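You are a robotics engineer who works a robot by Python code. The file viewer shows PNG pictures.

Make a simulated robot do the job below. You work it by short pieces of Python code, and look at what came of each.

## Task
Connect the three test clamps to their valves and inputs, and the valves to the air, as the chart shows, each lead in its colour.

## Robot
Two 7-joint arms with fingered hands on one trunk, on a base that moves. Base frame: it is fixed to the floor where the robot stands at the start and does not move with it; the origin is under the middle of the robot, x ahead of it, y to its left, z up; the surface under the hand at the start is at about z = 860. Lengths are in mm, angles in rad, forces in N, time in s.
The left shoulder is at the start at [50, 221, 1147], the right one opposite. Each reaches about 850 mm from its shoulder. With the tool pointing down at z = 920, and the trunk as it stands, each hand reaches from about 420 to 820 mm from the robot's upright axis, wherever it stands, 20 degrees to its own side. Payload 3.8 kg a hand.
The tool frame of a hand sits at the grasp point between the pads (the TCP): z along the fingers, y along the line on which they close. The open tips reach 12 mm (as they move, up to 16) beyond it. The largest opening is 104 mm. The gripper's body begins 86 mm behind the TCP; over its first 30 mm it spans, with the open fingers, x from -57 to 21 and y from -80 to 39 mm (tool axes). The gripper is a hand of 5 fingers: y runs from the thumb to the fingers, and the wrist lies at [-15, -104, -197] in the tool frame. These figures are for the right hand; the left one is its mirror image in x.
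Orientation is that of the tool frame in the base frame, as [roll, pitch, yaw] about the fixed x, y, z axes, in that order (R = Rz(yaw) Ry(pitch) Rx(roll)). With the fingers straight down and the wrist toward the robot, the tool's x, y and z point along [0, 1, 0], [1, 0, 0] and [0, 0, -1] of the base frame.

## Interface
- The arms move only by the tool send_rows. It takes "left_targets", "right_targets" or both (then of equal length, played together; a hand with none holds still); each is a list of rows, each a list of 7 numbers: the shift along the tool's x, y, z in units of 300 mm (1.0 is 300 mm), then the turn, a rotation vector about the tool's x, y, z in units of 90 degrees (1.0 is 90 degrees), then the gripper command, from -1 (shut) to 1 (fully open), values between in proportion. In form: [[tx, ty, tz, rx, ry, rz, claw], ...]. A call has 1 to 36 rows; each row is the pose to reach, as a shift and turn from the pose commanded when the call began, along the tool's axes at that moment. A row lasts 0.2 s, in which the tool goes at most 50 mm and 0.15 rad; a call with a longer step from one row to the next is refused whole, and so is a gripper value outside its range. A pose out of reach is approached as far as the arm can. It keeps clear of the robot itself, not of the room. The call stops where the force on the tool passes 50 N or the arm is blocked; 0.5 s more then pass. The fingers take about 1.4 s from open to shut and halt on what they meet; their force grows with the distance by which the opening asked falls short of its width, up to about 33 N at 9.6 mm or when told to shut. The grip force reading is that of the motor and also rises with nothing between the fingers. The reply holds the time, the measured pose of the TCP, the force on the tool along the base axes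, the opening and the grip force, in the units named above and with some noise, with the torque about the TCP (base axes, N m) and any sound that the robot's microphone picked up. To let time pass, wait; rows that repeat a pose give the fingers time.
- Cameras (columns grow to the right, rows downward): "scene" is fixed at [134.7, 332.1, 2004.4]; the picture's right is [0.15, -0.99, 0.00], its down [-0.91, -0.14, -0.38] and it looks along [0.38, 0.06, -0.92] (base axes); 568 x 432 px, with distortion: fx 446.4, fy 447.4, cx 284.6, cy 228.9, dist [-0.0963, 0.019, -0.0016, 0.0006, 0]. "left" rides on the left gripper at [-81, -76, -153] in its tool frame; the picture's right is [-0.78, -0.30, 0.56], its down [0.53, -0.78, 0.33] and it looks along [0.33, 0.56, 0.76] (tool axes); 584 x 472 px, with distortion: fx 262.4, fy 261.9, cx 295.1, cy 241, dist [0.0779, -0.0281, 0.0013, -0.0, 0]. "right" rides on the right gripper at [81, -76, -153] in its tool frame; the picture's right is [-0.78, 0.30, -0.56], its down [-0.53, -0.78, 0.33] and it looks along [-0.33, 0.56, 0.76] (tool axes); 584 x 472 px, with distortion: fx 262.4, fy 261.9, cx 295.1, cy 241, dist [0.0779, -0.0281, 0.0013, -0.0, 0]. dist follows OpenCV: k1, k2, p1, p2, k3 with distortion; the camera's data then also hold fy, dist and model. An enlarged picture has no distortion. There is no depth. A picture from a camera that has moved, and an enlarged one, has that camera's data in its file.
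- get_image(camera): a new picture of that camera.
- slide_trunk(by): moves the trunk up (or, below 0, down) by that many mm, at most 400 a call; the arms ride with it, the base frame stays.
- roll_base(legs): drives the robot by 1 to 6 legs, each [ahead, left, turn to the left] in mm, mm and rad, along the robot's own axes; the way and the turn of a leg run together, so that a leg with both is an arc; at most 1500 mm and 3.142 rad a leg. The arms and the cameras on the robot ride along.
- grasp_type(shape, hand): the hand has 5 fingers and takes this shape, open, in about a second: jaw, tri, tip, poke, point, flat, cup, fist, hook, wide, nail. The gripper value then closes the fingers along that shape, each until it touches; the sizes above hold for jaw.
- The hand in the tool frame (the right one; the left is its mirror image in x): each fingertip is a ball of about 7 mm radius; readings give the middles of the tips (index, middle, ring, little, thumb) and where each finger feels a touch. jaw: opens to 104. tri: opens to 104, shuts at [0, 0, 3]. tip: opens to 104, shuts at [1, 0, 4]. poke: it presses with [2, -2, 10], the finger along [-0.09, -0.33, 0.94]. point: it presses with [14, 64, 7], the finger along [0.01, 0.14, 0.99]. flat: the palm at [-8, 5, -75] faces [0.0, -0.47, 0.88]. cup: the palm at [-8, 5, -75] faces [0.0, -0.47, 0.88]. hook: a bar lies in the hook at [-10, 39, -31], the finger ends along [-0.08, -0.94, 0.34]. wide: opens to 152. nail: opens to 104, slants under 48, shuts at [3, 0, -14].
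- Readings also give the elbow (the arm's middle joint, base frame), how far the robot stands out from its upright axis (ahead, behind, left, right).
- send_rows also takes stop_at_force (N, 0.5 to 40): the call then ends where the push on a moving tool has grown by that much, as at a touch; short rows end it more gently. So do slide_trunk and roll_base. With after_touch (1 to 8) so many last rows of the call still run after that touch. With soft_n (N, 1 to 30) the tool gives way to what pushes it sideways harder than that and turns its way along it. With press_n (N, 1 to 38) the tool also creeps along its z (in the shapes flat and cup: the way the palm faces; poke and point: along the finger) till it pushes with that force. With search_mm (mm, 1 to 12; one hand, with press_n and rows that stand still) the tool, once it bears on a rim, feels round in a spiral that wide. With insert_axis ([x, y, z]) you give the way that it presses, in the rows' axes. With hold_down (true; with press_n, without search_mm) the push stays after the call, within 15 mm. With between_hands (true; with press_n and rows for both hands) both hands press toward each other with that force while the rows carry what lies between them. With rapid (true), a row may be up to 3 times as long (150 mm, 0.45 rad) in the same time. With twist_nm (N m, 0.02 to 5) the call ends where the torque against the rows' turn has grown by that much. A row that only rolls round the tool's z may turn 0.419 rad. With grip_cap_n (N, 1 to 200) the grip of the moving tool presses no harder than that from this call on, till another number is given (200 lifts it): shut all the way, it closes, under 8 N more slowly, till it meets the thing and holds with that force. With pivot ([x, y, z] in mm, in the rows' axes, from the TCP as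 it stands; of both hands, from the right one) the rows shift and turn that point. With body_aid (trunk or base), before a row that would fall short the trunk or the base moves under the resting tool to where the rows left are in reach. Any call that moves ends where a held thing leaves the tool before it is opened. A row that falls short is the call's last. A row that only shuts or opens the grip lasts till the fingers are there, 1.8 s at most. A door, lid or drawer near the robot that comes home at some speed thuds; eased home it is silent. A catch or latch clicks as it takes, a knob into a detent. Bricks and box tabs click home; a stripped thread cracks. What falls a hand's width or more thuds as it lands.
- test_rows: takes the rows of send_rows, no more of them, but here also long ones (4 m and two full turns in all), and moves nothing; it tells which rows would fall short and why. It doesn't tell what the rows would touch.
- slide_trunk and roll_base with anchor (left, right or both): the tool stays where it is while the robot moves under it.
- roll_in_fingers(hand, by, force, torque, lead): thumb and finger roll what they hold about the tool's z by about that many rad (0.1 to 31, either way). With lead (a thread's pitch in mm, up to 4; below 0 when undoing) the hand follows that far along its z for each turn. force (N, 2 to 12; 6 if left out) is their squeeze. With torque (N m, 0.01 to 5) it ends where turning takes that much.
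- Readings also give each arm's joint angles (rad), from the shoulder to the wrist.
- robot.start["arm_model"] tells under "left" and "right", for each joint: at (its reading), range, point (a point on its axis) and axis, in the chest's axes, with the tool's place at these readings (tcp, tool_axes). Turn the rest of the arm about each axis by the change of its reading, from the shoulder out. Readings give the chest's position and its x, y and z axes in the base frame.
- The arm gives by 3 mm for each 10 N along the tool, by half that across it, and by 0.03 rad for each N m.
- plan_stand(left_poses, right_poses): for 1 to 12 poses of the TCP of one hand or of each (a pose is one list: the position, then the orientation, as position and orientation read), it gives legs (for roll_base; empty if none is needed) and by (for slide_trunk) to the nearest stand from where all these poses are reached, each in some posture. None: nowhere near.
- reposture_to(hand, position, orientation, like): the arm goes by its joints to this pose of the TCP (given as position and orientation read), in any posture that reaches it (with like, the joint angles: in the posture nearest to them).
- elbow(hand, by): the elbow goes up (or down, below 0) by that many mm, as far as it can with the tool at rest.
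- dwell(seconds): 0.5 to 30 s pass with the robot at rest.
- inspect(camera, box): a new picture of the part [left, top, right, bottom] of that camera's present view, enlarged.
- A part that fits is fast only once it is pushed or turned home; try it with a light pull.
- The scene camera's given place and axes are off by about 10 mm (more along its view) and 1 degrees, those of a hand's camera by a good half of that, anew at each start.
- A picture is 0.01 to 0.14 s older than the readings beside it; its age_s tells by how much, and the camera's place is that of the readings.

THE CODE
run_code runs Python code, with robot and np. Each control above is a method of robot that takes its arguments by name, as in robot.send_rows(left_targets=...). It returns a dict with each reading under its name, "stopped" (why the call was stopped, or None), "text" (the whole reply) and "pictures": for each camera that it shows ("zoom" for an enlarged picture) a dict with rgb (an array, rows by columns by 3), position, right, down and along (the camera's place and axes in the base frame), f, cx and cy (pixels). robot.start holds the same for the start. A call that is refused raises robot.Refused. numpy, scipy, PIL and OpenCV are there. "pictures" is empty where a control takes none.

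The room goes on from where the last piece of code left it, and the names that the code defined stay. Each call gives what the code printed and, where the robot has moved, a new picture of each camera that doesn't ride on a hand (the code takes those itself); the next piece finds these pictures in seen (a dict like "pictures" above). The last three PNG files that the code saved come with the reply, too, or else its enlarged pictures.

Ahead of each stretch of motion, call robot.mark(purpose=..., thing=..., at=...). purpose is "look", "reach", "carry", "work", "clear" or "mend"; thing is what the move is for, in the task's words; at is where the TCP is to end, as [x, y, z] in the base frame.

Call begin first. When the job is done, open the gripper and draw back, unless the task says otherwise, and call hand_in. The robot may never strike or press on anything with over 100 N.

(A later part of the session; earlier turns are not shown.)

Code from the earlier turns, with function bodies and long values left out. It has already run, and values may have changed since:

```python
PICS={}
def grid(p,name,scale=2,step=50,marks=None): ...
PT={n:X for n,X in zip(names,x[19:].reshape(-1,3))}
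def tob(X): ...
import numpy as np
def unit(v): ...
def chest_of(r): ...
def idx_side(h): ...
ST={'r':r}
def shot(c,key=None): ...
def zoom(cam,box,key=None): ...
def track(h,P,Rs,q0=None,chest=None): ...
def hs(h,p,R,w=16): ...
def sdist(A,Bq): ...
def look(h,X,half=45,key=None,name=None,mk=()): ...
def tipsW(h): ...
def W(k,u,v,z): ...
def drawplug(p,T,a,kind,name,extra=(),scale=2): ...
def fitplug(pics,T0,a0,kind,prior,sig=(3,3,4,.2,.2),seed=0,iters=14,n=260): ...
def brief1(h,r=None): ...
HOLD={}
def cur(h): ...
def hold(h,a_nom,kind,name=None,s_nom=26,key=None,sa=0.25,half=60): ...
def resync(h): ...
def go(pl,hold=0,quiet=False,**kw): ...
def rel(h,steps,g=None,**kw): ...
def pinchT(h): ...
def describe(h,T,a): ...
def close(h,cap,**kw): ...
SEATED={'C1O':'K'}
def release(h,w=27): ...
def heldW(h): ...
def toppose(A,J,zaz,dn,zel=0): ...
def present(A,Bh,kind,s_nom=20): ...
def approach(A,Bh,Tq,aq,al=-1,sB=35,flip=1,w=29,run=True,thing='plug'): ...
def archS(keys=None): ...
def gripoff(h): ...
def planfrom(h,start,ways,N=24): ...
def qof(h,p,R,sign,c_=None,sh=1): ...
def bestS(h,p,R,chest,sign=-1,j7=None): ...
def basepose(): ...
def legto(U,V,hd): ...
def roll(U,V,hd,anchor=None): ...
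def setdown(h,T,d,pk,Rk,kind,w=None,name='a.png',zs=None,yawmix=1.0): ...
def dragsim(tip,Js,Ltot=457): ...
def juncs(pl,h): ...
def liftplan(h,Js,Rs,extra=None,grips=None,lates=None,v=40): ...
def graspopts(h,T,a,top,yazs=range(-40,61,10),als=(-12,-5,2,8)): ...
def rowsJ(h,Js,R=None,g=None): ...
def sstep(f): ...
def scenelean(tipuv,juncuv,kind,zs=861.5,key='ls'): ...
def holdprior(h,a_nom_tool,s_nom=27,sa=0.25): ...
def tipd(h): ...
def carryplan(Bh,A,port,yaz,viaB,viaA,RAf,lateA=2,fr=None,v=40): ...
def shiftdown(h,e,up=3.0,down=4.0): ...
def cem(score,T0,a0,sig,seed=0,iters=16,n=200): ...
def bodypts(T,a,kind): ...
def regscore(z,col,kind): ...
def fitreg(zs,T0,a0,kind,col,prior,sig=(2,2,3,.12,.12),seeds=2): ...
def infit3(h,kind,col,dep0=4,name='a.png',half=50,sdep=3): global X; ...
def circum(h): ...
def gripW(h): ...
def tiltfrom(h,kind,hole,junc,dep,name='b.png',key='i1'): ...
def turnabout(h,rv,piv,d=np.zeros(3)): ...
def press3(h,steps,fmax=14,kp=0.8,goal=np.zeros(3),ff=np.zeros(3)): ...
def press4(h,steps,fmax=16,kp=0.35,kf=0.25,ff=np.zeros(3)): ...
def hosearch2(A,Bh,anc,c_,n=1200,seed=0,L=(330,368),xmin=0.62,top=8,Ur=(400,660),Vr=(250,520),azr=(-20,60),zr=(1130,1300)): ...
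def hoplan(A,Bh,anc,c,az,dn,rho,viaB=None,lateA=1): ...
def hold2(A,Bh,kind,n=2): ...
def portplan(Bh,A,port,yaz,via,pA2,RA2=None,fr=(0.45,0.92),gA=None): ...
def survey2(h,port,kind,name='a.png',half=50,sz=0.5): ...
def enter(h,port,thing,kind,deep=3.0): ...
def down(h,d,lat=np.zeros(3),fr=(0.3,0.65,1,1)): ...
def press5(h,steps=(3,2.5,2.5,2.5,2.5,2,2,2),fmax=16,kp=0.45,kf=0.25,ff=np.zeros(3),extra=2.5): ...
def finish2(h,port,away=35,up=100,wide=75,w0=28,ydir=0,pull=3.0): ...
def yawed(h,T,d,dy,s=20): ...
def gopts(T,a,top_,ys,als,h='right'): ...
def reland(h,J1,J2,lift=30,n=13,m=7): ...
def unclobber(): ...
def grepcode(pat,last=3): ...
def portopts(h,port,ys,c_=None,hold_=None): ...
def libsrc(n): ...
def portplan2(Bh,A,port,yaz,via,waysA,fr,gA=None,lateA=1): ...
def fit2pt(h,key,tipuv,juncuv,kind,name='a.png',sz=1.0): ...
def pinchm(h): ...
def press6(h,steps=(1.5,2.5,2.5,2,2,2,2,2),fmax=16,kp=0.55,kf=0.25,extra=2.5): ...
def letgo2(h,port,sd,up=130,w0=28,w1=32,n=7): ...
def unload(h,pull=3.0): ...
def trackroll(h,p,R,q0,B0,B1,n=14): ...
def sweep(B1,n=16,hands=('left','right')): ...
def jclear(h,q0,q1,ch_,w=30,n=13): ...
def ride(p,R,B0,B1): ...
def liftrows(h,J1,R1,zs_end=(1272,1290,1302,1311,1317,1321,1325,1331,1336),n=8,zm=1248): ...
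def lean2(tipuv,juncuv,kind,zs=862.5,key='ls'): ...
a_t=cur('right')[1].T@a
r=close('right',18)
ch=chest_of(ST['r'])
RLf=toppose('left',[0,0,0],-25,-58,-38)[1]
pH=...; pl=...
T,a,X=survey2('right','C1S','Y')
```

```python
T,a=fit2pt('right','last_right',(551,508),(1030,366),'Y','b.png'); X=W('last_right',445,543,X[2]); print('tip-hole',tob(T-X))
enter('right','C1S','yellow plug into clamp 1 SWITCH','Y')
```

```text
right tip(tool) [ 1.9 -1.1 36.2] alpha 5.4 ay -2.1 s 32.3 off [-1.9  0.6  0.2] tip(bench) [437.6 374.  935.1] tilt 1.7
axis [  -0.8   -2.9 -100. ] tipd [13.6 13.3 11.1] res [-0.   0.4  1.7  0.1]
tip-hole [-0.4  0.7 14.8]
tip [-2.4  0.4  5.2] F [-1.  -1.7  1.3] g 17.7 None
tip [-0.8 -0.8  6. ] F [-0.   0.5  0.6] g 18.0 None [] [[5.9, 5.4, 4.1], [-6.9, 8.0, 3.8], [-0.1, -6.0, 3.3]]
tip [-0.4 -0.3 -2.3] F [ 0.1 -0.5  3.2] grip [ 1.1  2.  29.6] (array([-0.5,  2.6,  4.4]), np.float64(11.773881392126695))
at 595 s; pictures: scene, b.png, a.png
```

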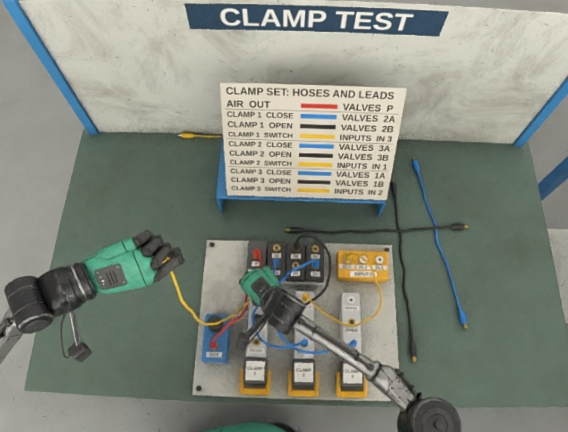

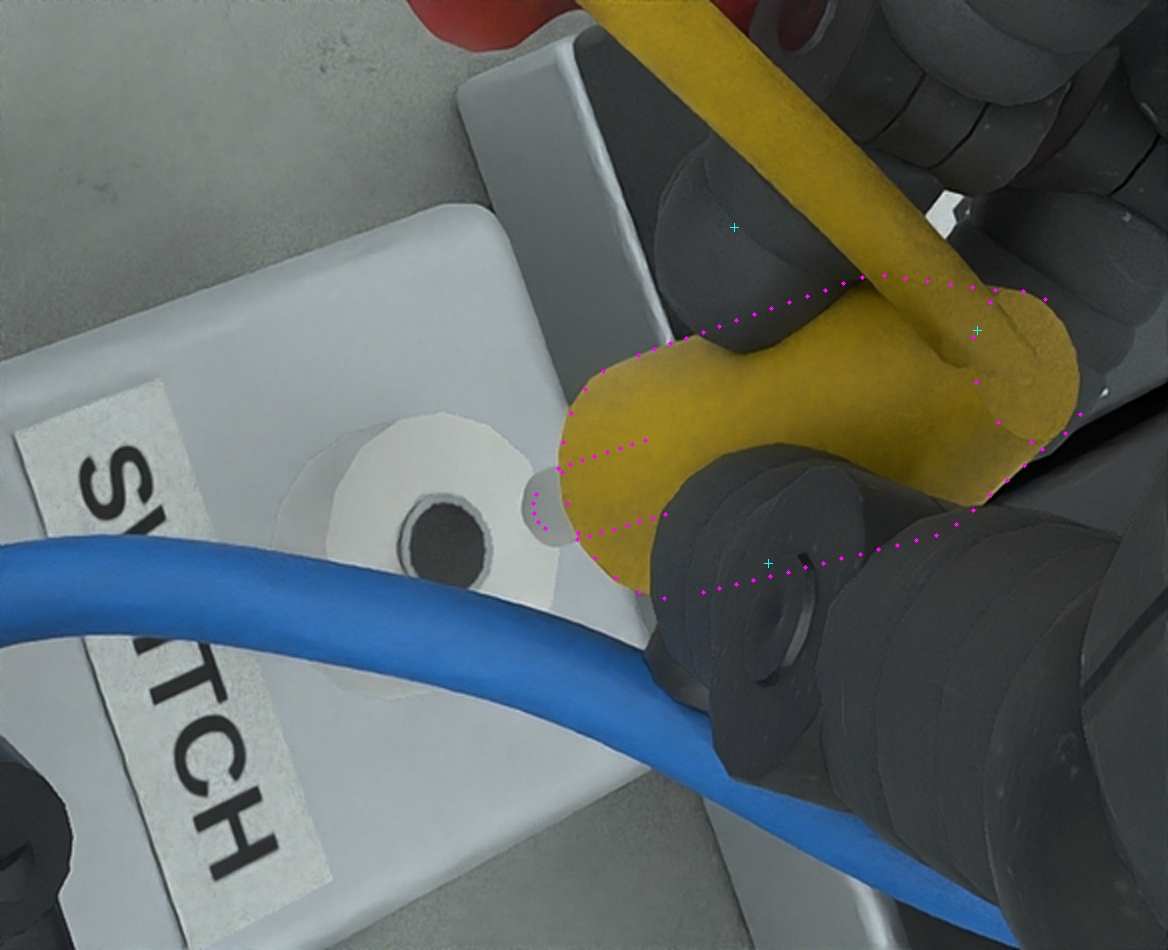

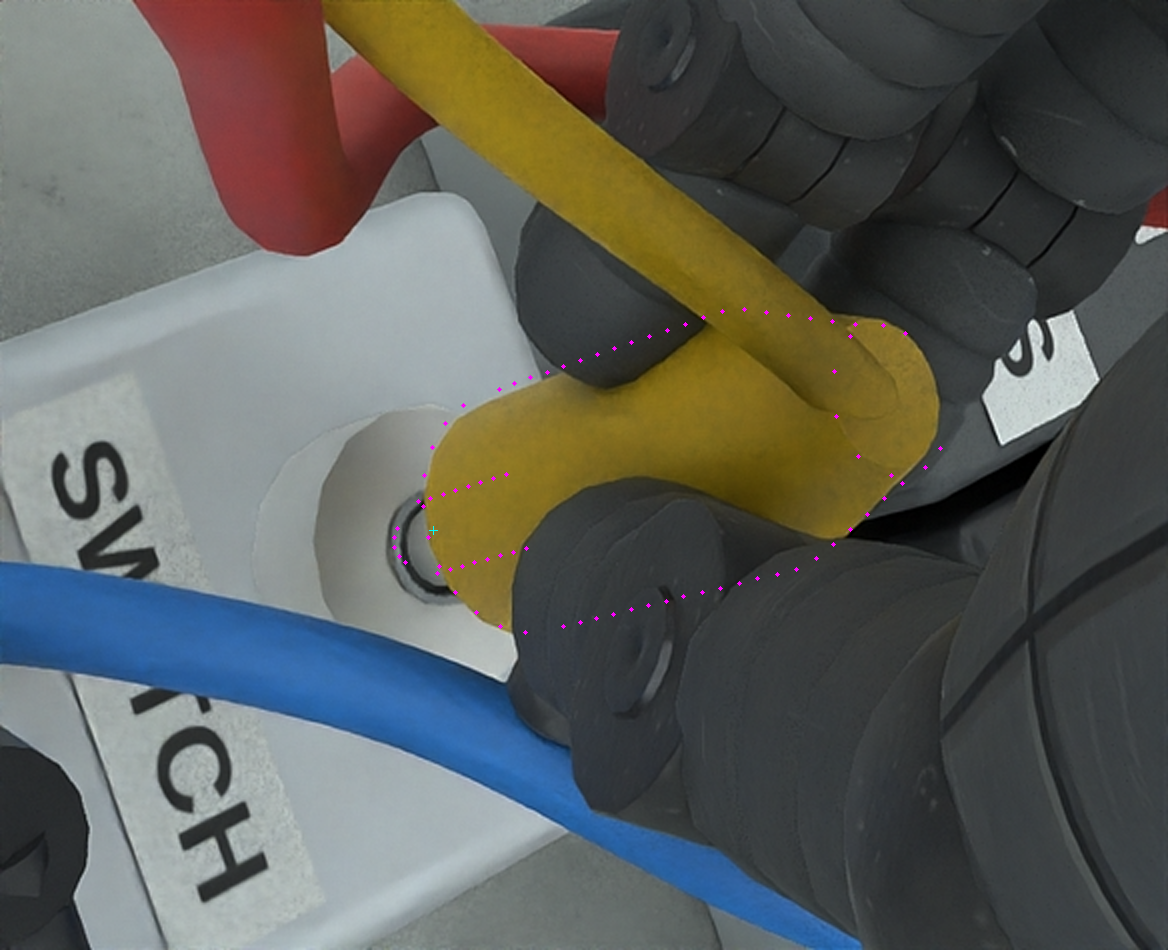

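```python
T_,a_,Xh=tiltfrom('right','Y',(437,547),(885,396),2.3); X=Xh; print(tipd('right'),tob(gripoff('right')),ST['r']['right_touch'])
```

```text
hole [-0.2 -1.1  0. ] axis [  0.9  -3.1 -99.9]
right tip(tool) [ 1.1 -1.5 36.2] alpha 4.0 ay -2.7 s 32.0 off [-2.  -0.3  0.1] tip(bench) [437.9 372.1 917.9] tilt 1.9
[13.7 13.4  9.4] [-0.3  0.9  0. ] [[6.6, 5.4, 4.0], [-6.6, 7.7, 4.2], None, None, [0.6, -6.1, 2.7]]
at 595 s; pictures: b.png
```

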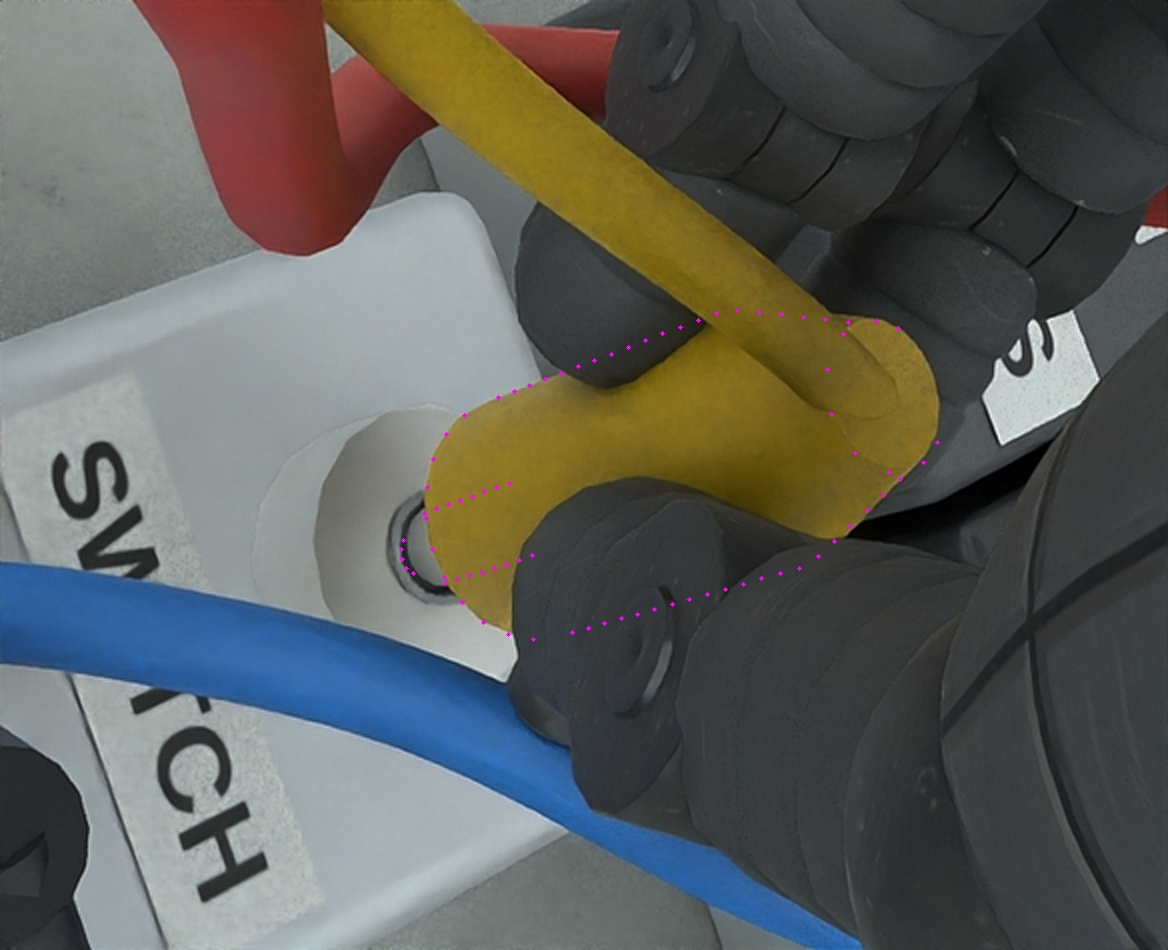

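```python
ok=press5('right',steps=(2.5,2.5,2.5,2.5,2.5,2,2,2,2)); print(ok)
z=look('right',X+[0,0,15],50,'i1'); drawplug(z,*heldW('right'),'Y','a.png',[X])
```

```text
tip [ 1.2  1.4 -3.6] grip [0.9 2.3] [-0.5  2.6] F [-2.  -0.5  5.3] None []
tip [ 1.   0.3 -5.8] grip [0.6 1.2] [-0.5  2.6] F [-1.5 -0.1  5.2] None []
tip [-0.4  0.4 -7.4] grip [-0.8  1.3] [-0.5  2.6] F [0.7 0.5 8.1] None []
tip [ 1.7 -0.1 -7.1] grip [1.2 0.7] [-0.5  2.6] F [-0.7  1.8 10.2] None []
tip [ 0.3  0.4 -9.4] grip [-0.5  1.3] [-0.3  2.5] F [-1.   1.  13.8] None []
tip [  0.5  -0.4 -11.9] grip [-0.2  0.4] [-0.3  2.5] F [-0.7  1.5 11.2] None []
tip [  0.8  -1.3 -12.9] grip [ 0.5 -0.7] [-0.8  2.7] F [ 0.3  2.1 11.6] None ['heard: snap']
tip [ -0.4   0.6 -12.4] grip [-0.8  1.3] [-0.7  2.7] F [-0.3  0.9 16.4] None []
True
at 600 s; pictures: scene, a.png
```

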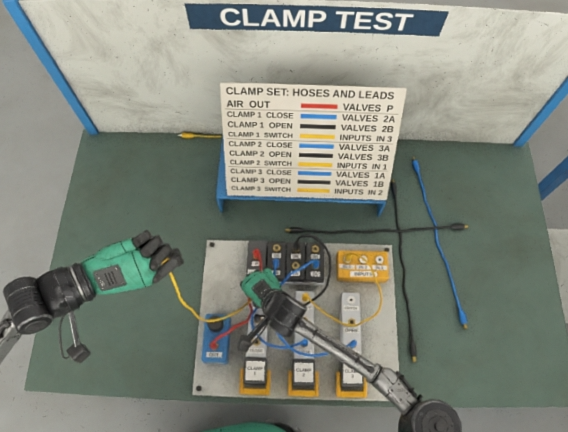

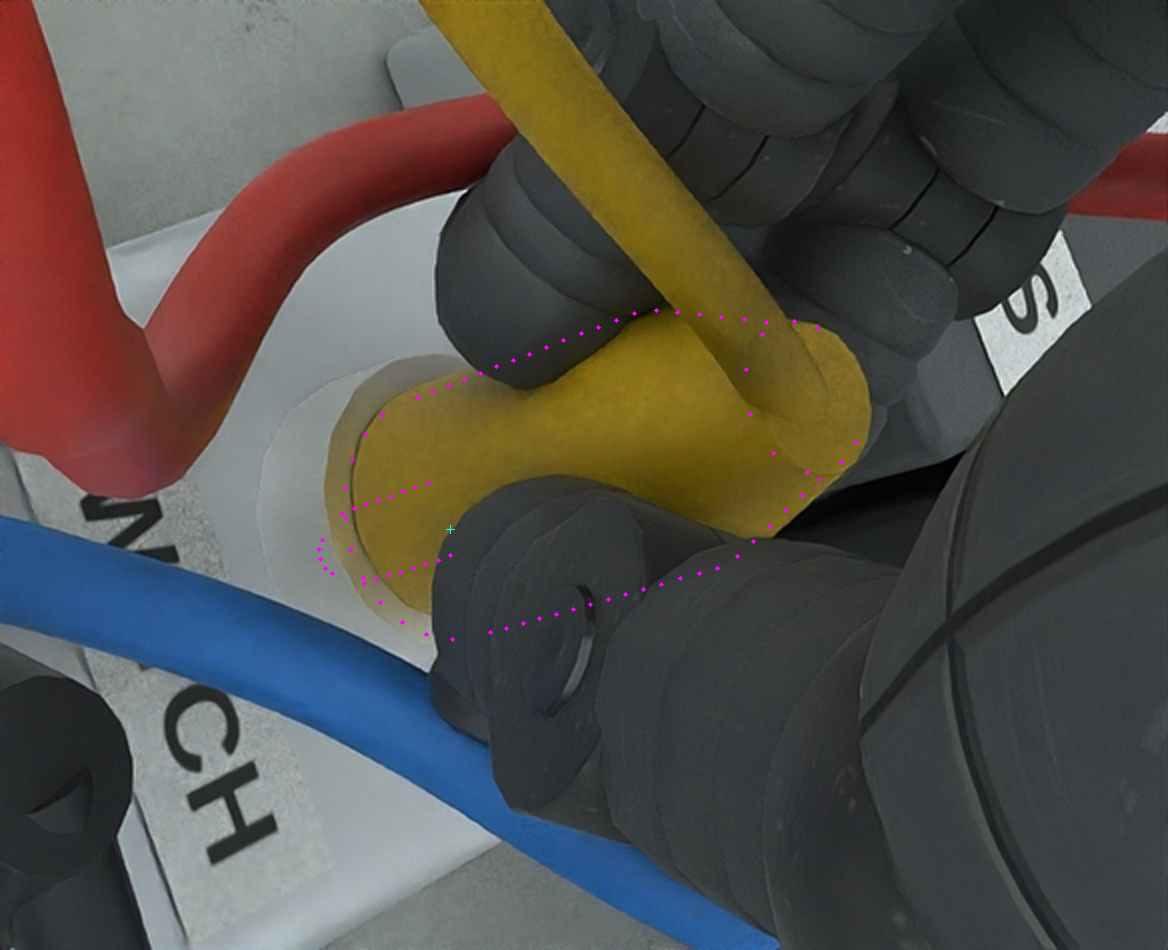

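```python
unload('right',5); letgo2('right','C1S',[15,-18,0],185,w0=27,w1=30); SEATED['C1S']='yellow'
PICS['r']=shot('right','r'); grid(PICS['r'],'b.png')
z=zoom('scene',[140,200,400,400],'sz'); grid(z,'a.png')
anc=PT['C1S']+[0,0,37]; ch=chest_of(ST['r'])
hold('left',HOLD['left'][1],'Y',None,s_nom=20)
res=hosearch2('left','right',anc,ch,Ur=(400,680),Vr=(250,620),azr=(-20,70),zr=(1150,1330))
```

```text
pull: tip [ -0.5  -0.2 -12.2] F [ 2.8  3.3 -2.5] []
t 603.2 None [] right [436.6 375.3 945.9] F [-0.9, 0.2, 0.5] w 31.5 g 0.1 tips [8.5, 21.3, 4.1] [-0.5, -25.3, 3.2] touch []
["right joints allow a turn about the tool's z of: [1.745, -1.92]"]
err [ 3.   0.6 -1.6] 0.006 t 605.2 None [] right [ 449.7  356.8 1135. ] F [-0.8, -1.1, 0.1] w 29.8 g 0.0 tips [8.7, 21.5, 3.9] [0.0, -23.1, 2.7] touch []
score 47 left tip(tool) [ 16.5  -0.5 -17.4] alpha -95.8 ay -0.8 s 21.3 off [-0.1  2.1 -0.9] tip(bench) [ 418.3  516.9 1338.5] tilt 136.1
(0.36, 0.71, 0.87, [520.0, 500.0, 1280.0], 20.0, 30.0, 10.0, 362, [0.9, -0.4, 0.2], 99, [-2.1, -0.6, -1.7], [1.5, -1.1, -1.1])
(0.36, 0.72, 0.99, [570.0, 540.0, 1240.0], 40.0, 20.0, 20.0, 346, [0.9, -0.4, -0.2], 87, [-2.1, -0.4, -2.0], [1.8, -1.0, -1.7])
(0.35, 0.73, 1.01, [550.0, 520.0, 1260.0], 30.0, 30.0, 10.0, 355, [0.9, -0.4, 0.1], 99, [-2.1, -0.4, -2.0], [1.8, -1.0, -1.4])
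(0.35, 0.74, 0.81, [520.0, 490.0, 1260.0], 30.0, 20.0, 10.0, 334, [0.9, -0.3, 0.0], 92, [-2.0, -0.4, -2.2], [1.5, -1.1, -1.5])
(0.35, 0.83, 0.81, [470.0, 460.0, 1310.0], 50.0, 10.0, 20.0, 364, [0.9, -0.4, 0.0], 99, [-0.2, -0.4, 2.1], [2.1, -1.1, -1.7])
(0.34, 0.72, 0.95, [570.0, 590.0, 1190.0], 40.0, 20.0, 10.0, 331, [0.9, -0.4, -0.3], 38, [-2.1, -0.5, -2.3], [1.9, -0.9, -1.9])
(0.34, 0.76, 0.77, [490.0, 450.0, 1290.0], 50.0, 20.0, 20.0, 349, [0.9, -0.4, 0.2], 99, [-0.2, -0.4, 2.1], [2.1, -1.2, -1.7])
(0.33, 0.86, 0.72, [520.0, 520.0, 1280.0], 60.0, 10.0, 20.0, 355, [0.9, -0.3, -0.2], 87, [-0.3, -0.4, 2.0], [2.1, -1.3, -2.0])
at 605 s; pictures: scene, b.png, a.png
```

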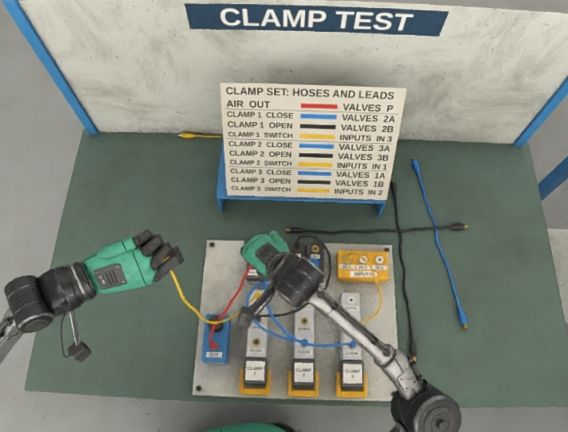

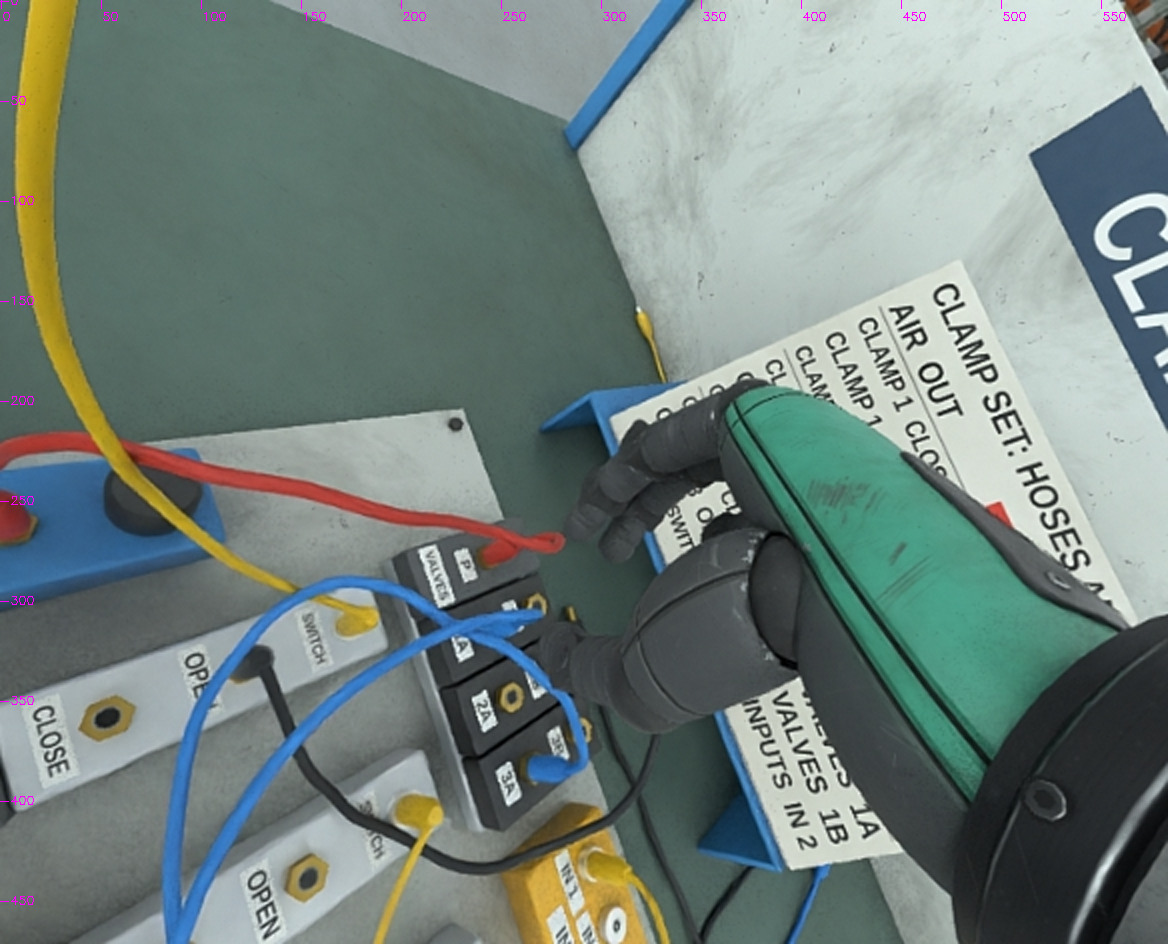

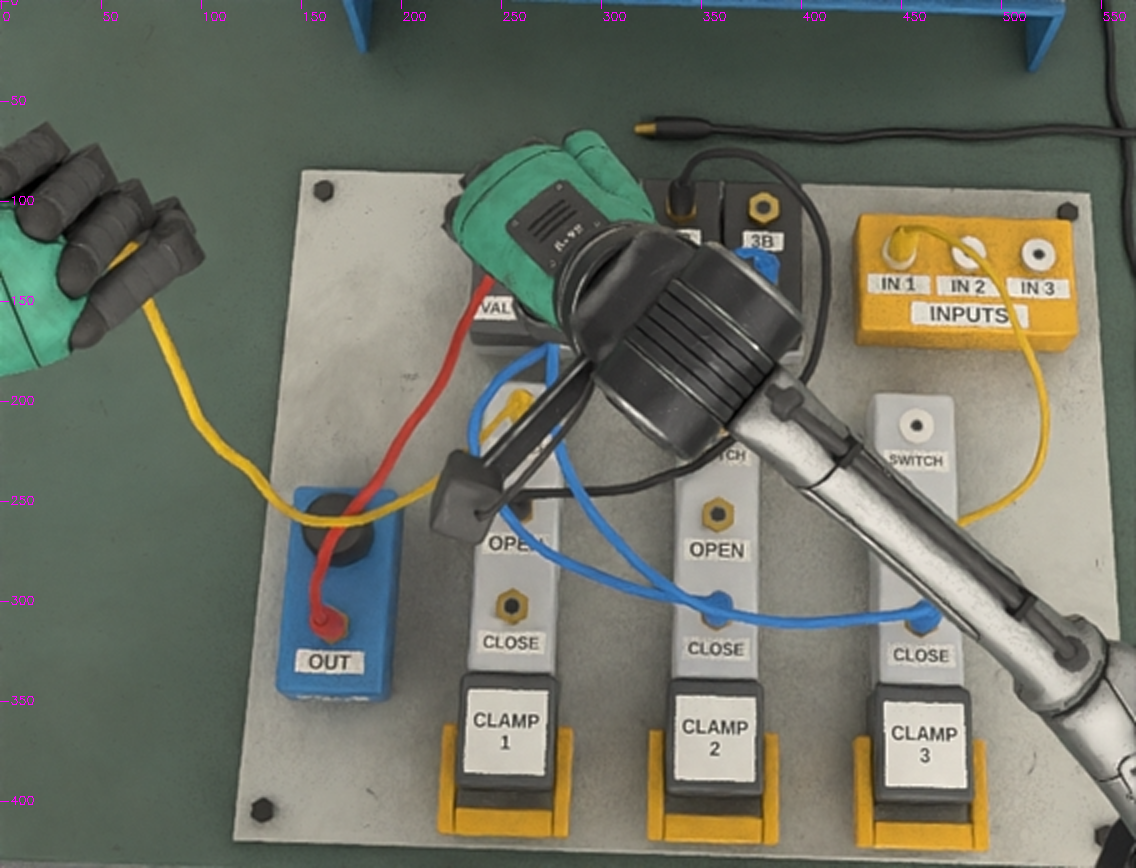

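```python
pl,pA=hoplan('left','right',anc,[520,485,1268],28,24,12)
Q,info=track('right',*pl['right'][:2]); print(Q[::3].round(1)); print([tob(x).round().tolist() for x in pl['right'][0][::2]])
```

```text
left N 16 clear 0 (99.0, 'table', [-2.0, 15.0, -14.0]) track (0.09, 0.43, 33) [1.23, 0.03, -0.59, 1.22, 1.96, -0.45, -0.64]
right N 16 clear 0 (99.0, 'table', [8.5, 22.44642857142857, 3.0]) track (0.29, 0.61, 42) [1.54, 0.85, -0.54, 1.51, 1.89, -1.16, -1.48]
arm-arm 15 56
every row is in reach
left fingertips at the last pose, as now bent (base frame): [[463.0, 542.0, 1279.0], [444.0, 586.0, 1271.0], [453.0, 601.0, 1264.0], [459.0, 611.0, 1259.0], [451.0, 542.0, 1257.0]]
right fingertips at the last pose, as now bent (base frame): [[429.0, 502.0, 1331.0], [437.0, 503.0, 1347.0], [420.0, 445.0, 1378.0], [422.0, 442.0, 1390.0], [458.0, 466.0, 1329.0]]
[369, 369, 368, 366, 365, 363, 360, 358, 355, 353, 350, 347, 345, 343, 342, 341]
[(66, 114), (72, 119), (79, 108), (82, 95), (82, 86), (83, 81), (85, 78), (88, 80), (91, 85), (94, 90), (98, 94), (100, 98), (96, 97), (68, 74), (51, 60), (46, 56)]
[[38, 99], [59, 99], [87, 99], [114, 99], [138, 99], [160, 99], [182, 99], [203, 99], [221, 99], [236, 99], [249, 99], [256, 99], [256, 99], [239, 99], [227, 99], [223, 99]]
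[[ 1.7  1.1 -1.1  1.8  1.5 -1.4  0.1]
 [ 1.7  1.1 -0.9  1.8  1.5 -1.4 -0.1]
 [ 1.7  1.1 -0.8  1.7  1.6 -1.3 -0.4]
 [ 1.7  1.  -0.7  1.6  1.7 -1.3 -0.8]
 [ 1.7  0.9 -0.6  1.4  1.9 -1.3 -1.3]
 [ 1.5  0.9 -0.5  1.5  1.9 -1.2 -1.5]]
[[452.0, 356.0, 1139.0], [451.0, 357.0, 1191.0], [451.0, 359.0, 1242.0], [456.0, 361.0, 1286.0], [469.0, 363.0, 1327.0], [483.0, 367.0, 1357.0], [493.0, 377.0, 1364.0], [498.0, 420.0, 1338.0]]
at 605 s; pictures: scene
```

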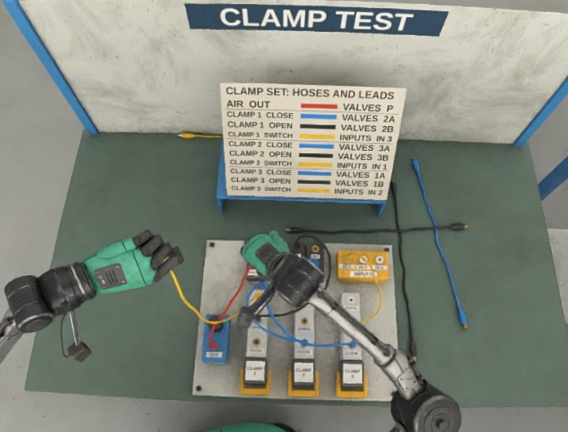

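```python
robot.mark(purpose='carry',thing='second yellow plug, to hand it over',at=pA.tolist())
go(pl,hold=1); print(np.round(ST['r']['left_joint angles'],2),np.round(ST['r']['right_joint angles'],2))
Tq,aq=present('left','right','Y',21)
```

```text
["left joints allow a turn about the tool's z of: [0.698, -0.175]", "right joints allow a turn about the tool's z of: [0.698, -2.094]"]
err [-0.6  2.1 -0.1] 0.004 t 609.2 None [] right [ 498.7  425.5 1335.4] F [-0.3, 0.1, -0.4] w 38.9 g 0.0 tips [8.9, 26.6, 3.9] [0.2, -28.4, 2.1] touch []
err [-0.4  1.3  0.8] 0.004 t 609.2 None [] left [ 529.5  472.2 1264.1] F [0.8, -0.1, -0.1] w 10.1 g 11.6 tips [-4.9, 10.1, -14.3] [-3.2, -14.2, -15.2] touch [[-3.8, 6.8, -15.3], [-3.9, -8.8, -15.6]]
[ 1.3  0.1 -0.7  1.2  2.1 -0.4 -0.7] [ 1.6  0.9 -0.8  1.5  2.  -1.1 -1.5]
score 47 left tip(tool) [ 16.5   0.6 -17.1] alpha -94.3 ay 1.4 s 20.8 off [-0.1  2.2 -0.8] tip(bench) [ 535.   493.8 1260.6] tilt 68.2
both: score 82 [ 0.7 -0.   0.1] [ 77.2  51.3 -37.5]
right tip(tool) [47.4 25.3 93.1] alpha -1.6 ay -0.4 s 88.6 off [49.4 26.5  1.5] tip(bench) [ 535.7  493.7 1260.7] tilt 68.0
at 609 s; pictures: scene, a.png, b.png
```

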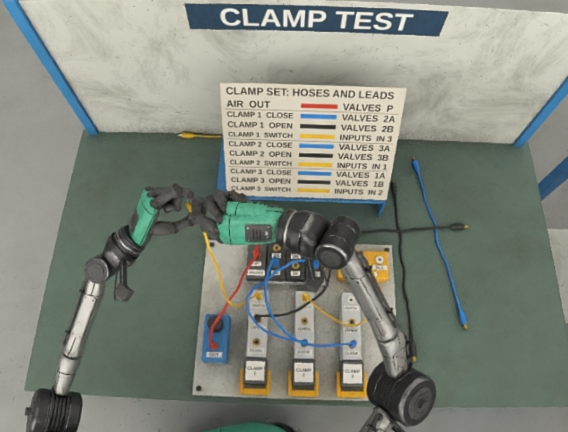

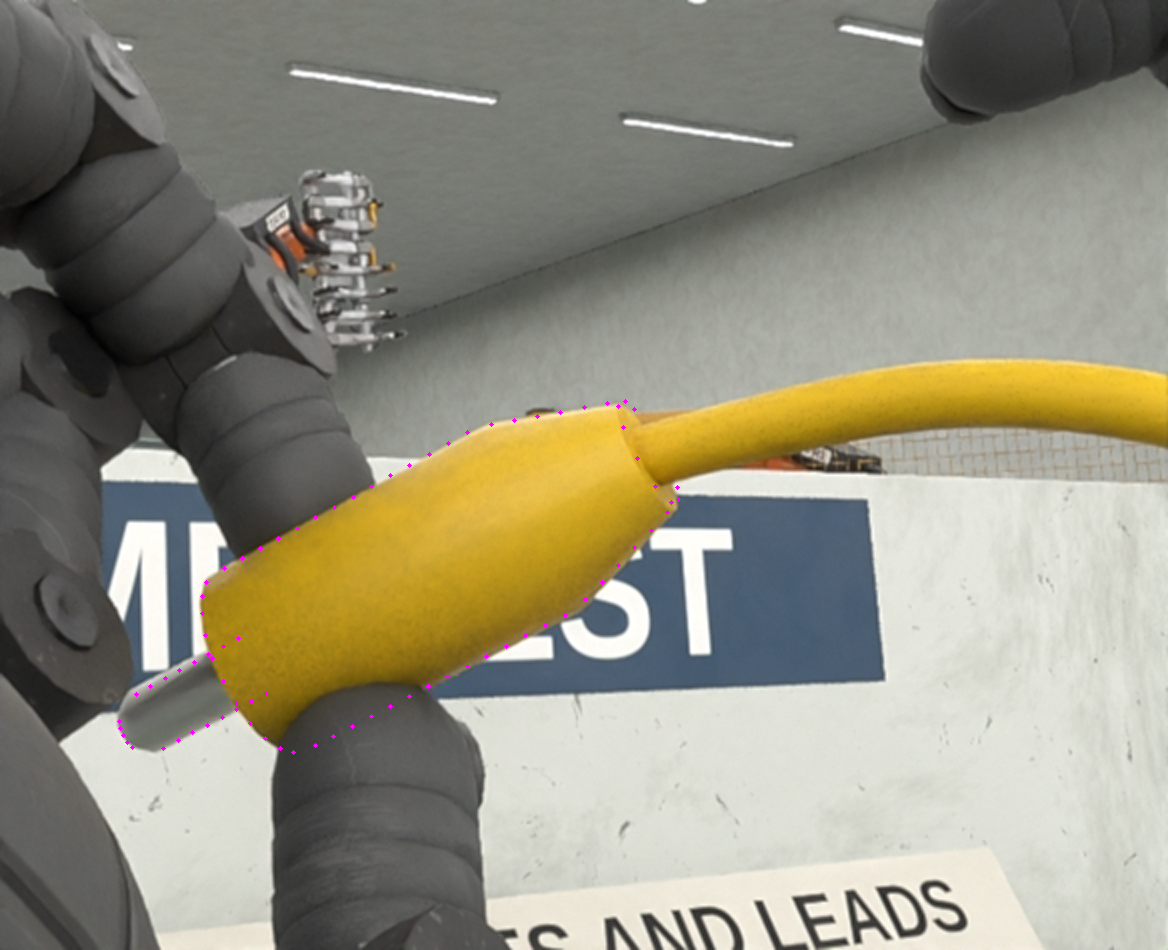

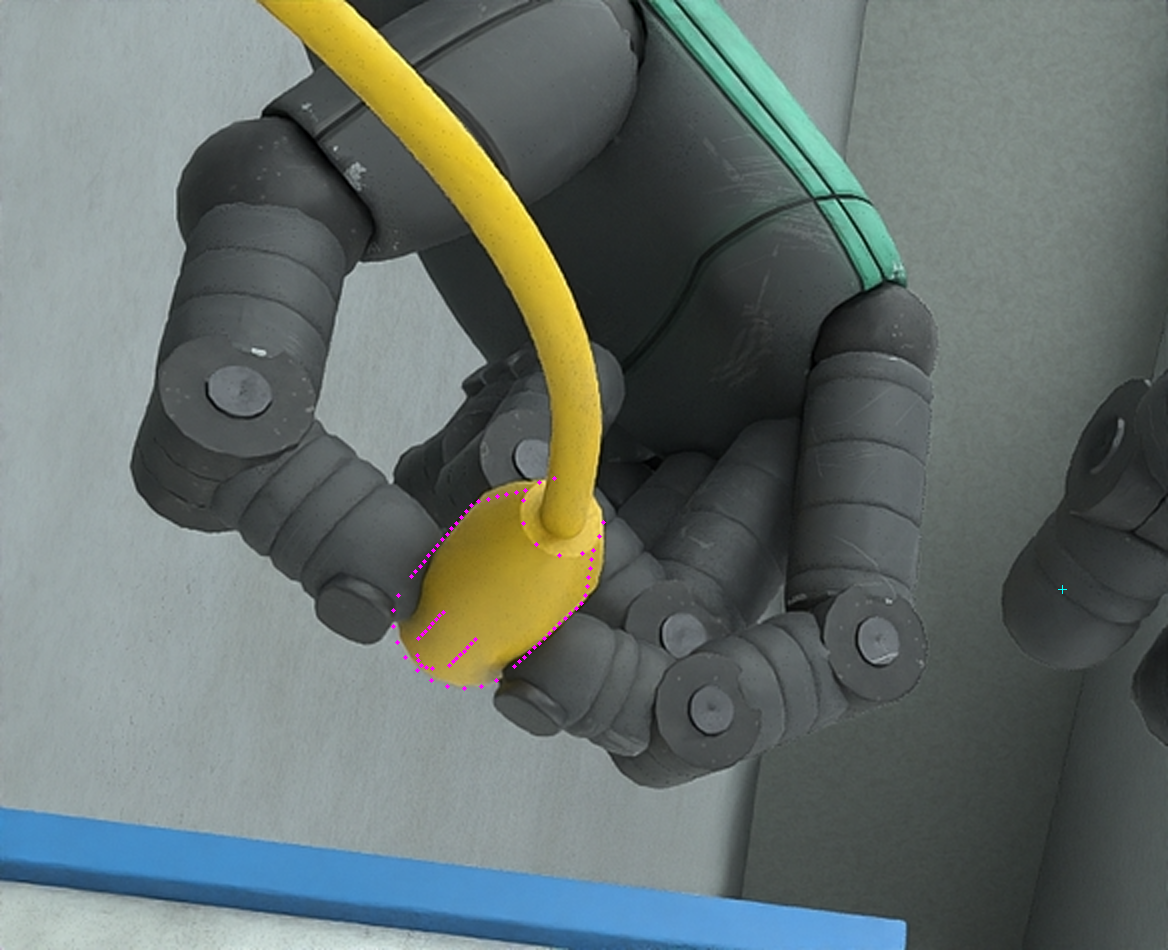

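```python
def both2(Bh,T0,a0,kind,half=55):
    A='left' if Bh=='right' else 'right'; X_=T0-a0*30; Z={h:look(h,X_,half,'z'+h) for h in (A,Bh)}
    TA,aA,sc,sd=fitplug([Z[A]],T0,a0,kind,lambda T_,a_:list((T_-a_*20-T0+a0*20)/2.0)+list((a_-a0)/0.1),sig=(1.5,1.5,1.5,.06,.06)); print('score %.0f'%sc,end=' '); describe(Bh,TA,aA)
    TB,aB,sc,sd=fitplug([Z[Bh]],TA,aA,kind,lambda T_,a_:[(T_-TA)@aA/1.0]+list((T_-a_*20-TA+aA*20)/2.0)+list((a_-aA)/0.05),sig=(1.5,1.5,1.5,.04,.04)); print('score %.0f'%sc,end=' '); describe(Bh,TB,aB)
    drawplug(Z[A],TA,aA,kind,'a.png',list(tipsW(Bh)[[0,1,4]])); drawplug(Z[Bh],TB,aB,kind,'b.png',list(tipsW(Bh)[[0,1,4]])); return {A:(TA,aA),Bh:(TB,aB)}
pl=approach('left','right',Tq,aq,sB=35,thing='second yellow plug')
o=both2('right',Tq,aq,'Y')
```

```text
right N 8 clear 0 (99.0, 'table', [8.5, 26.017857142857146, 3.0]) track (0.03, 0.85, 57) [1.5, 0.91, -0.76, 1.63, 1.94, -0.9, -1.51]
arm-arm 7 11
every row is in reach
right fingertips at the last pose, as now bent (base frame): [[429.0, 555.0, 1273.0], [436.0, 556.0, 1288.0], [422.0, 495.0, 1318.0], [423.0, 491.0, 1330.0], [463.0, 511.0, 1269.0]]
["right joints allow a turn about the tool's z of: [0.524, -2.269]"]
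err [ 0.7  2.3 -0.1] 0.007 t 611.2 None [] right [ 505.3  474.3 1276.5] F [0.2, 0.7, -1.4] w 28.6 g 0.0 tips [9.2, 21.6, 3.8] [0.8, -21.7, 3.3] touch []
t 611.2 None [] left [ 529.4  472.2 1264.2] F [-0.8, -0.2, 1.1] w 10.1 g 11.4 tips [-4.9, 10.1, -14.3] [-3.2, -14.2, -15.2] touch [[-3.5, 7.0, -15.1], [-4.3, -9.1, -16.7]]
score 40 right tip(tool) [-1.3  0.8 39.8] alpha -1.4 ay 0.6 s 36.3 off [-1.2  0.3 -0. ] tip(bench) [ 536.4  493.4 1260.6] tilt 68.4
score 29 right tip(tool) [-2.4  2.2 39.5] alpha -2.0 ay 1.0 s 36.0 off [-1.9  1.5 -0.1] tip(bench) [ 536.1  494.4 1262. ] tilt 69.2
at 611 s; pictures: scene, a.png, b.png
```

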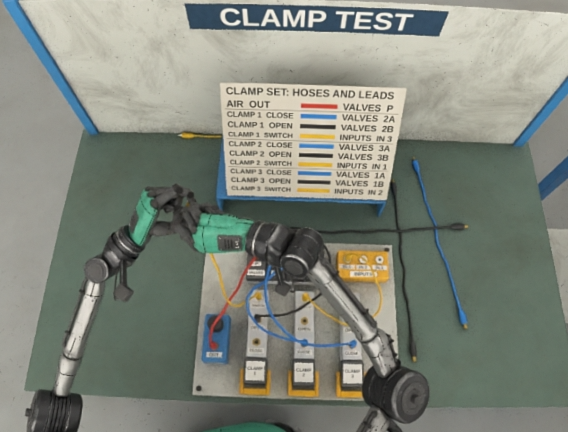

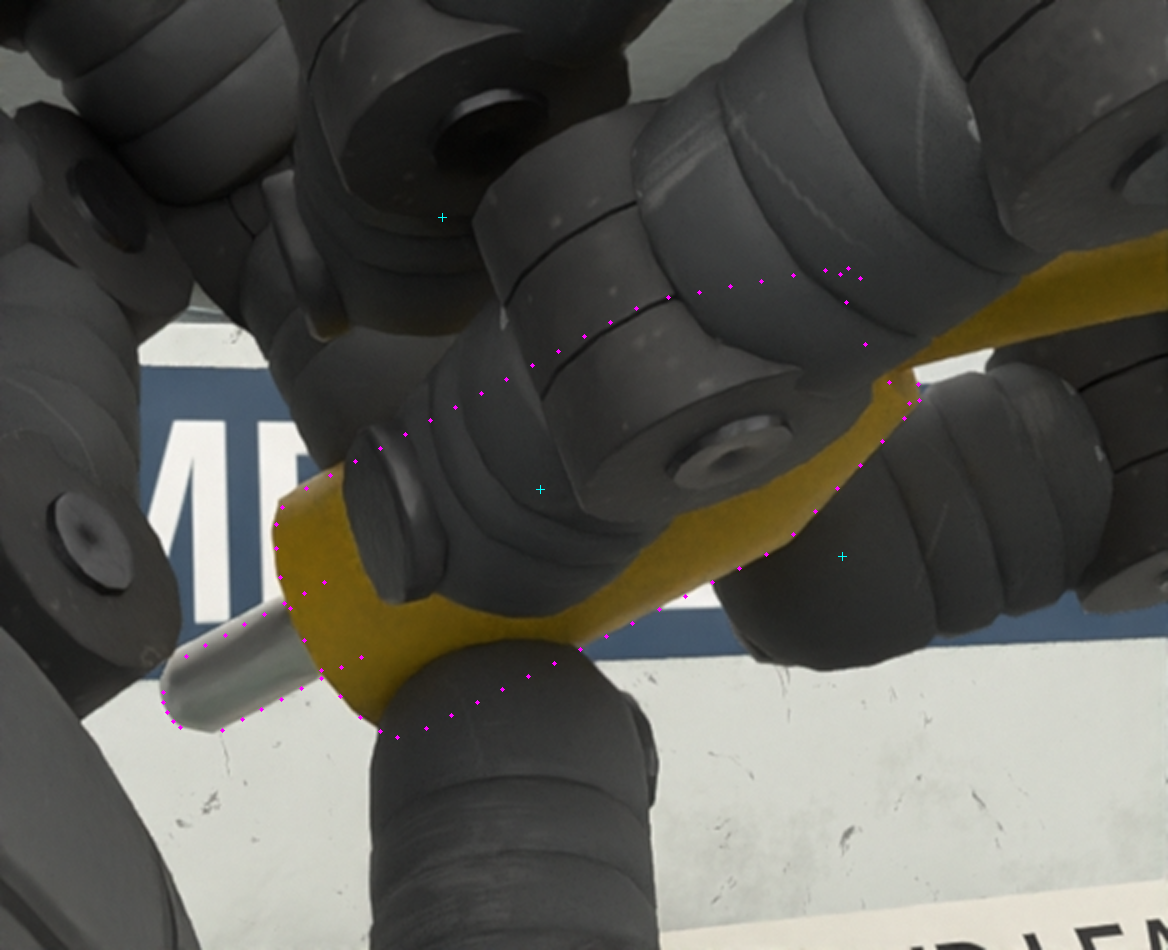

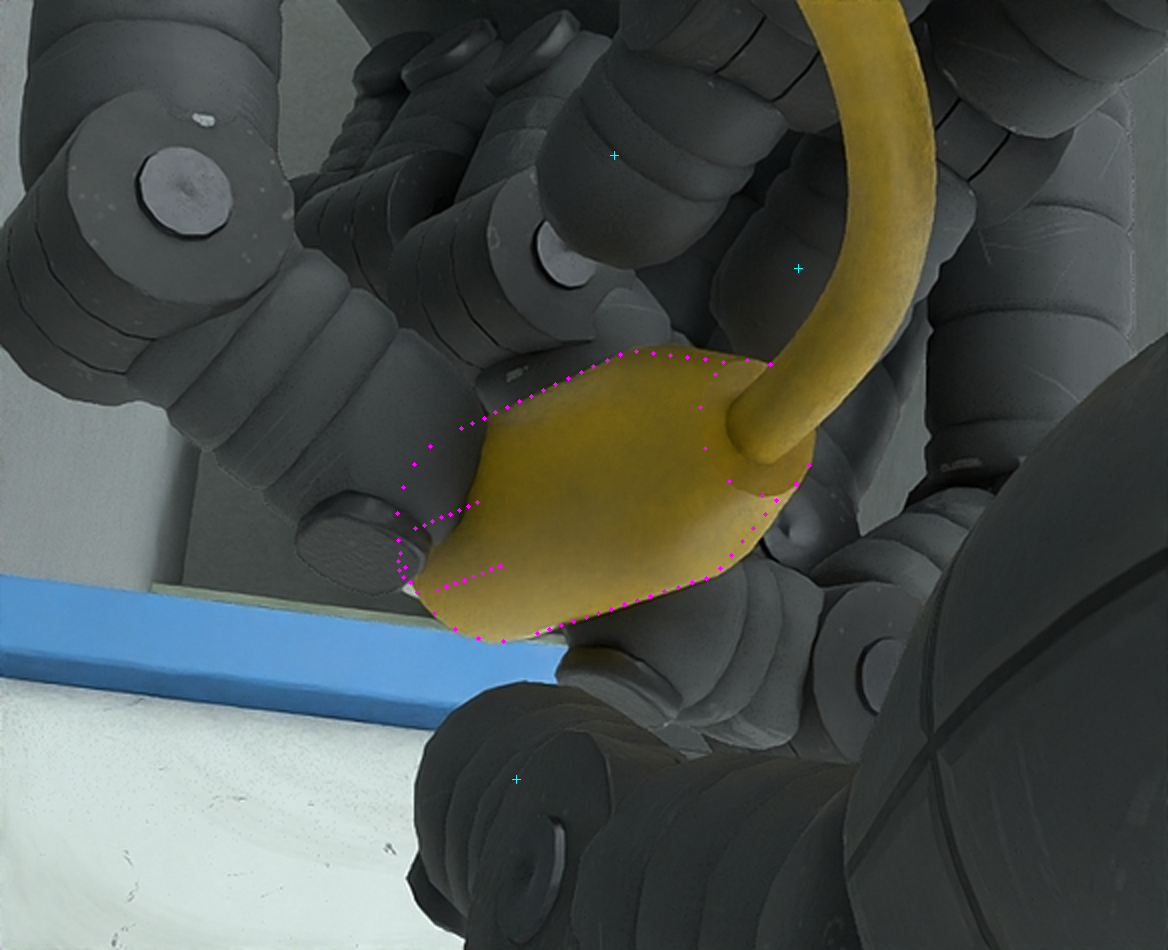

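```python
def takeover2(A,Bh,o,kind,s=33,thing='plug',xt=-1.0,tol=1.3):
    p,R=cur(Bh); T=(o[A][0]+o[Bh][0])/2; a=unit(o[A][1]+o[Bh][1]); m=np.mean(pinchT(Bh),0)+[xt*idx_side(Bh),1.0,0]; e=R.T@((T-a*s)-(p+R@m)); print('corr',e)
    e=np.where(abs(e)>tol,e*0.8,0); robot.mark(purpose='carry',thing=thing,at=(p+R@e).tolist())
    if np.any(e): rel(Bh,[R@e*0.7,R@e]); print('moved tool',R.T@(cur(Bh)[0]-p))
    close(Bh,18)
    if ST['r'][Bh+'_grip_force']<9: close(Bh,18)
    brief1(A); n=sum(t is not None for t in (ST['r'].get(Bh+'_touch') or [])); c=circum(Bh)[0]; print(c)
    if n>=3 and ST['r'][Bh+'_grip_force']>9 and c[0]*idx_side(Bh)<1.8:
        release(A,30); brief1(Bh); resync(A); HOLD[Bh]=describe(Bh,T,a); hold2(A,Bh,kind); print(circum(Bh),tipd(Bh)); return True
    return False
ok=takeover2('left','right',o,'Y',thing='second yellow plug'); print(ok)
```

```text
corr [-0.7 -0.   3.1]
["right joints allow a turn about the tool's z of: [0.524, -2.269]"]
err [-0.7  2.9  0.6] 0.007 t 612.0 None [] right [ 509.   474.4 1274.5] F [-0.5, -0.1, 1.0] w 28.6 g 0.0 tips [9.2, 21.6, 3.8] [0.8, -21.7, 3.3] touch []
   moved [ 3.3  0.6 -1.7]
moved tool [ 0.  -1.4  3.5]
t 613.3 None [] right [ 508.8  474.7 1274.5] F [0.2, 0.3, 0.2] w 7.3 g 12.2 tips [8.9, 11.7, 4.0] [0.1, -11.9, 2.6] touch [[6.2, 7.7, 4.2], [-4.4, 7.7, 7.0], [1.3, -6.0, 3.3]]
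t 613.3 None [] left [ 529.6  472.  1263.9] F [-0.1, -1.2, -0.9] w 10.0 g 12.2 tips [-4.9, 10.1, -14.3] [-1.7, -13.6, -14.7] touch [[-2.4, 6.9, -14.5], [-3.2, -9.3, -15.7]]
[1.  1.2 3.5]
t 615.0 None [] left [ 529.6  472.2 1264.1] F [-0.9, 0.1, 0.2] w 30.1 g 0.0 tips [-1.2, 22.0, -14.2] [-2.3, -23.3, -15.2] touch []
t 615.0 None [] right [ 509.   474.8 1274.2] F [-0.1, -1.0, 0.0] w 8.1 g 12.7 tips [8.1, 11.6, 3.8] [0.8, -10.9, 3.1] touch [[5.6, 9.1, 4.6], [-4.7, 7.4, 8.5], [0.3, -6.0, 3.7]]
right tip(tool) [-2.2  2.6 35.9] alpha -1.8 ay 0.8 s 32.6 off [-1.3  2.1 -0.1] tip(bench) [ 536.2  493.9 1261.3] tilt 68.8
score 77 right tip(tool) [-2.4 -0.2 36.8] alpha -5.5 ay -2.3 s 33.4 off [0.7 1.1 0.1] tip(bench) [ 538.2  492.  1260.6] tilt 71.7
score 76 right tip(tool) [-2.3 -0.2 36.8] alpha -5.4 ay -2.4 s 33.5 off [0.7 1.1 0.1] tip(bench) [ 538.3  492.  1260.5] tilt 71.6
(array([0.1, 1.8, 3.5]), np.float64(12.68422810606983)) [12.7 13.6 12.1]
True
at 615 s; pictures: scene, a.png, b.png
```

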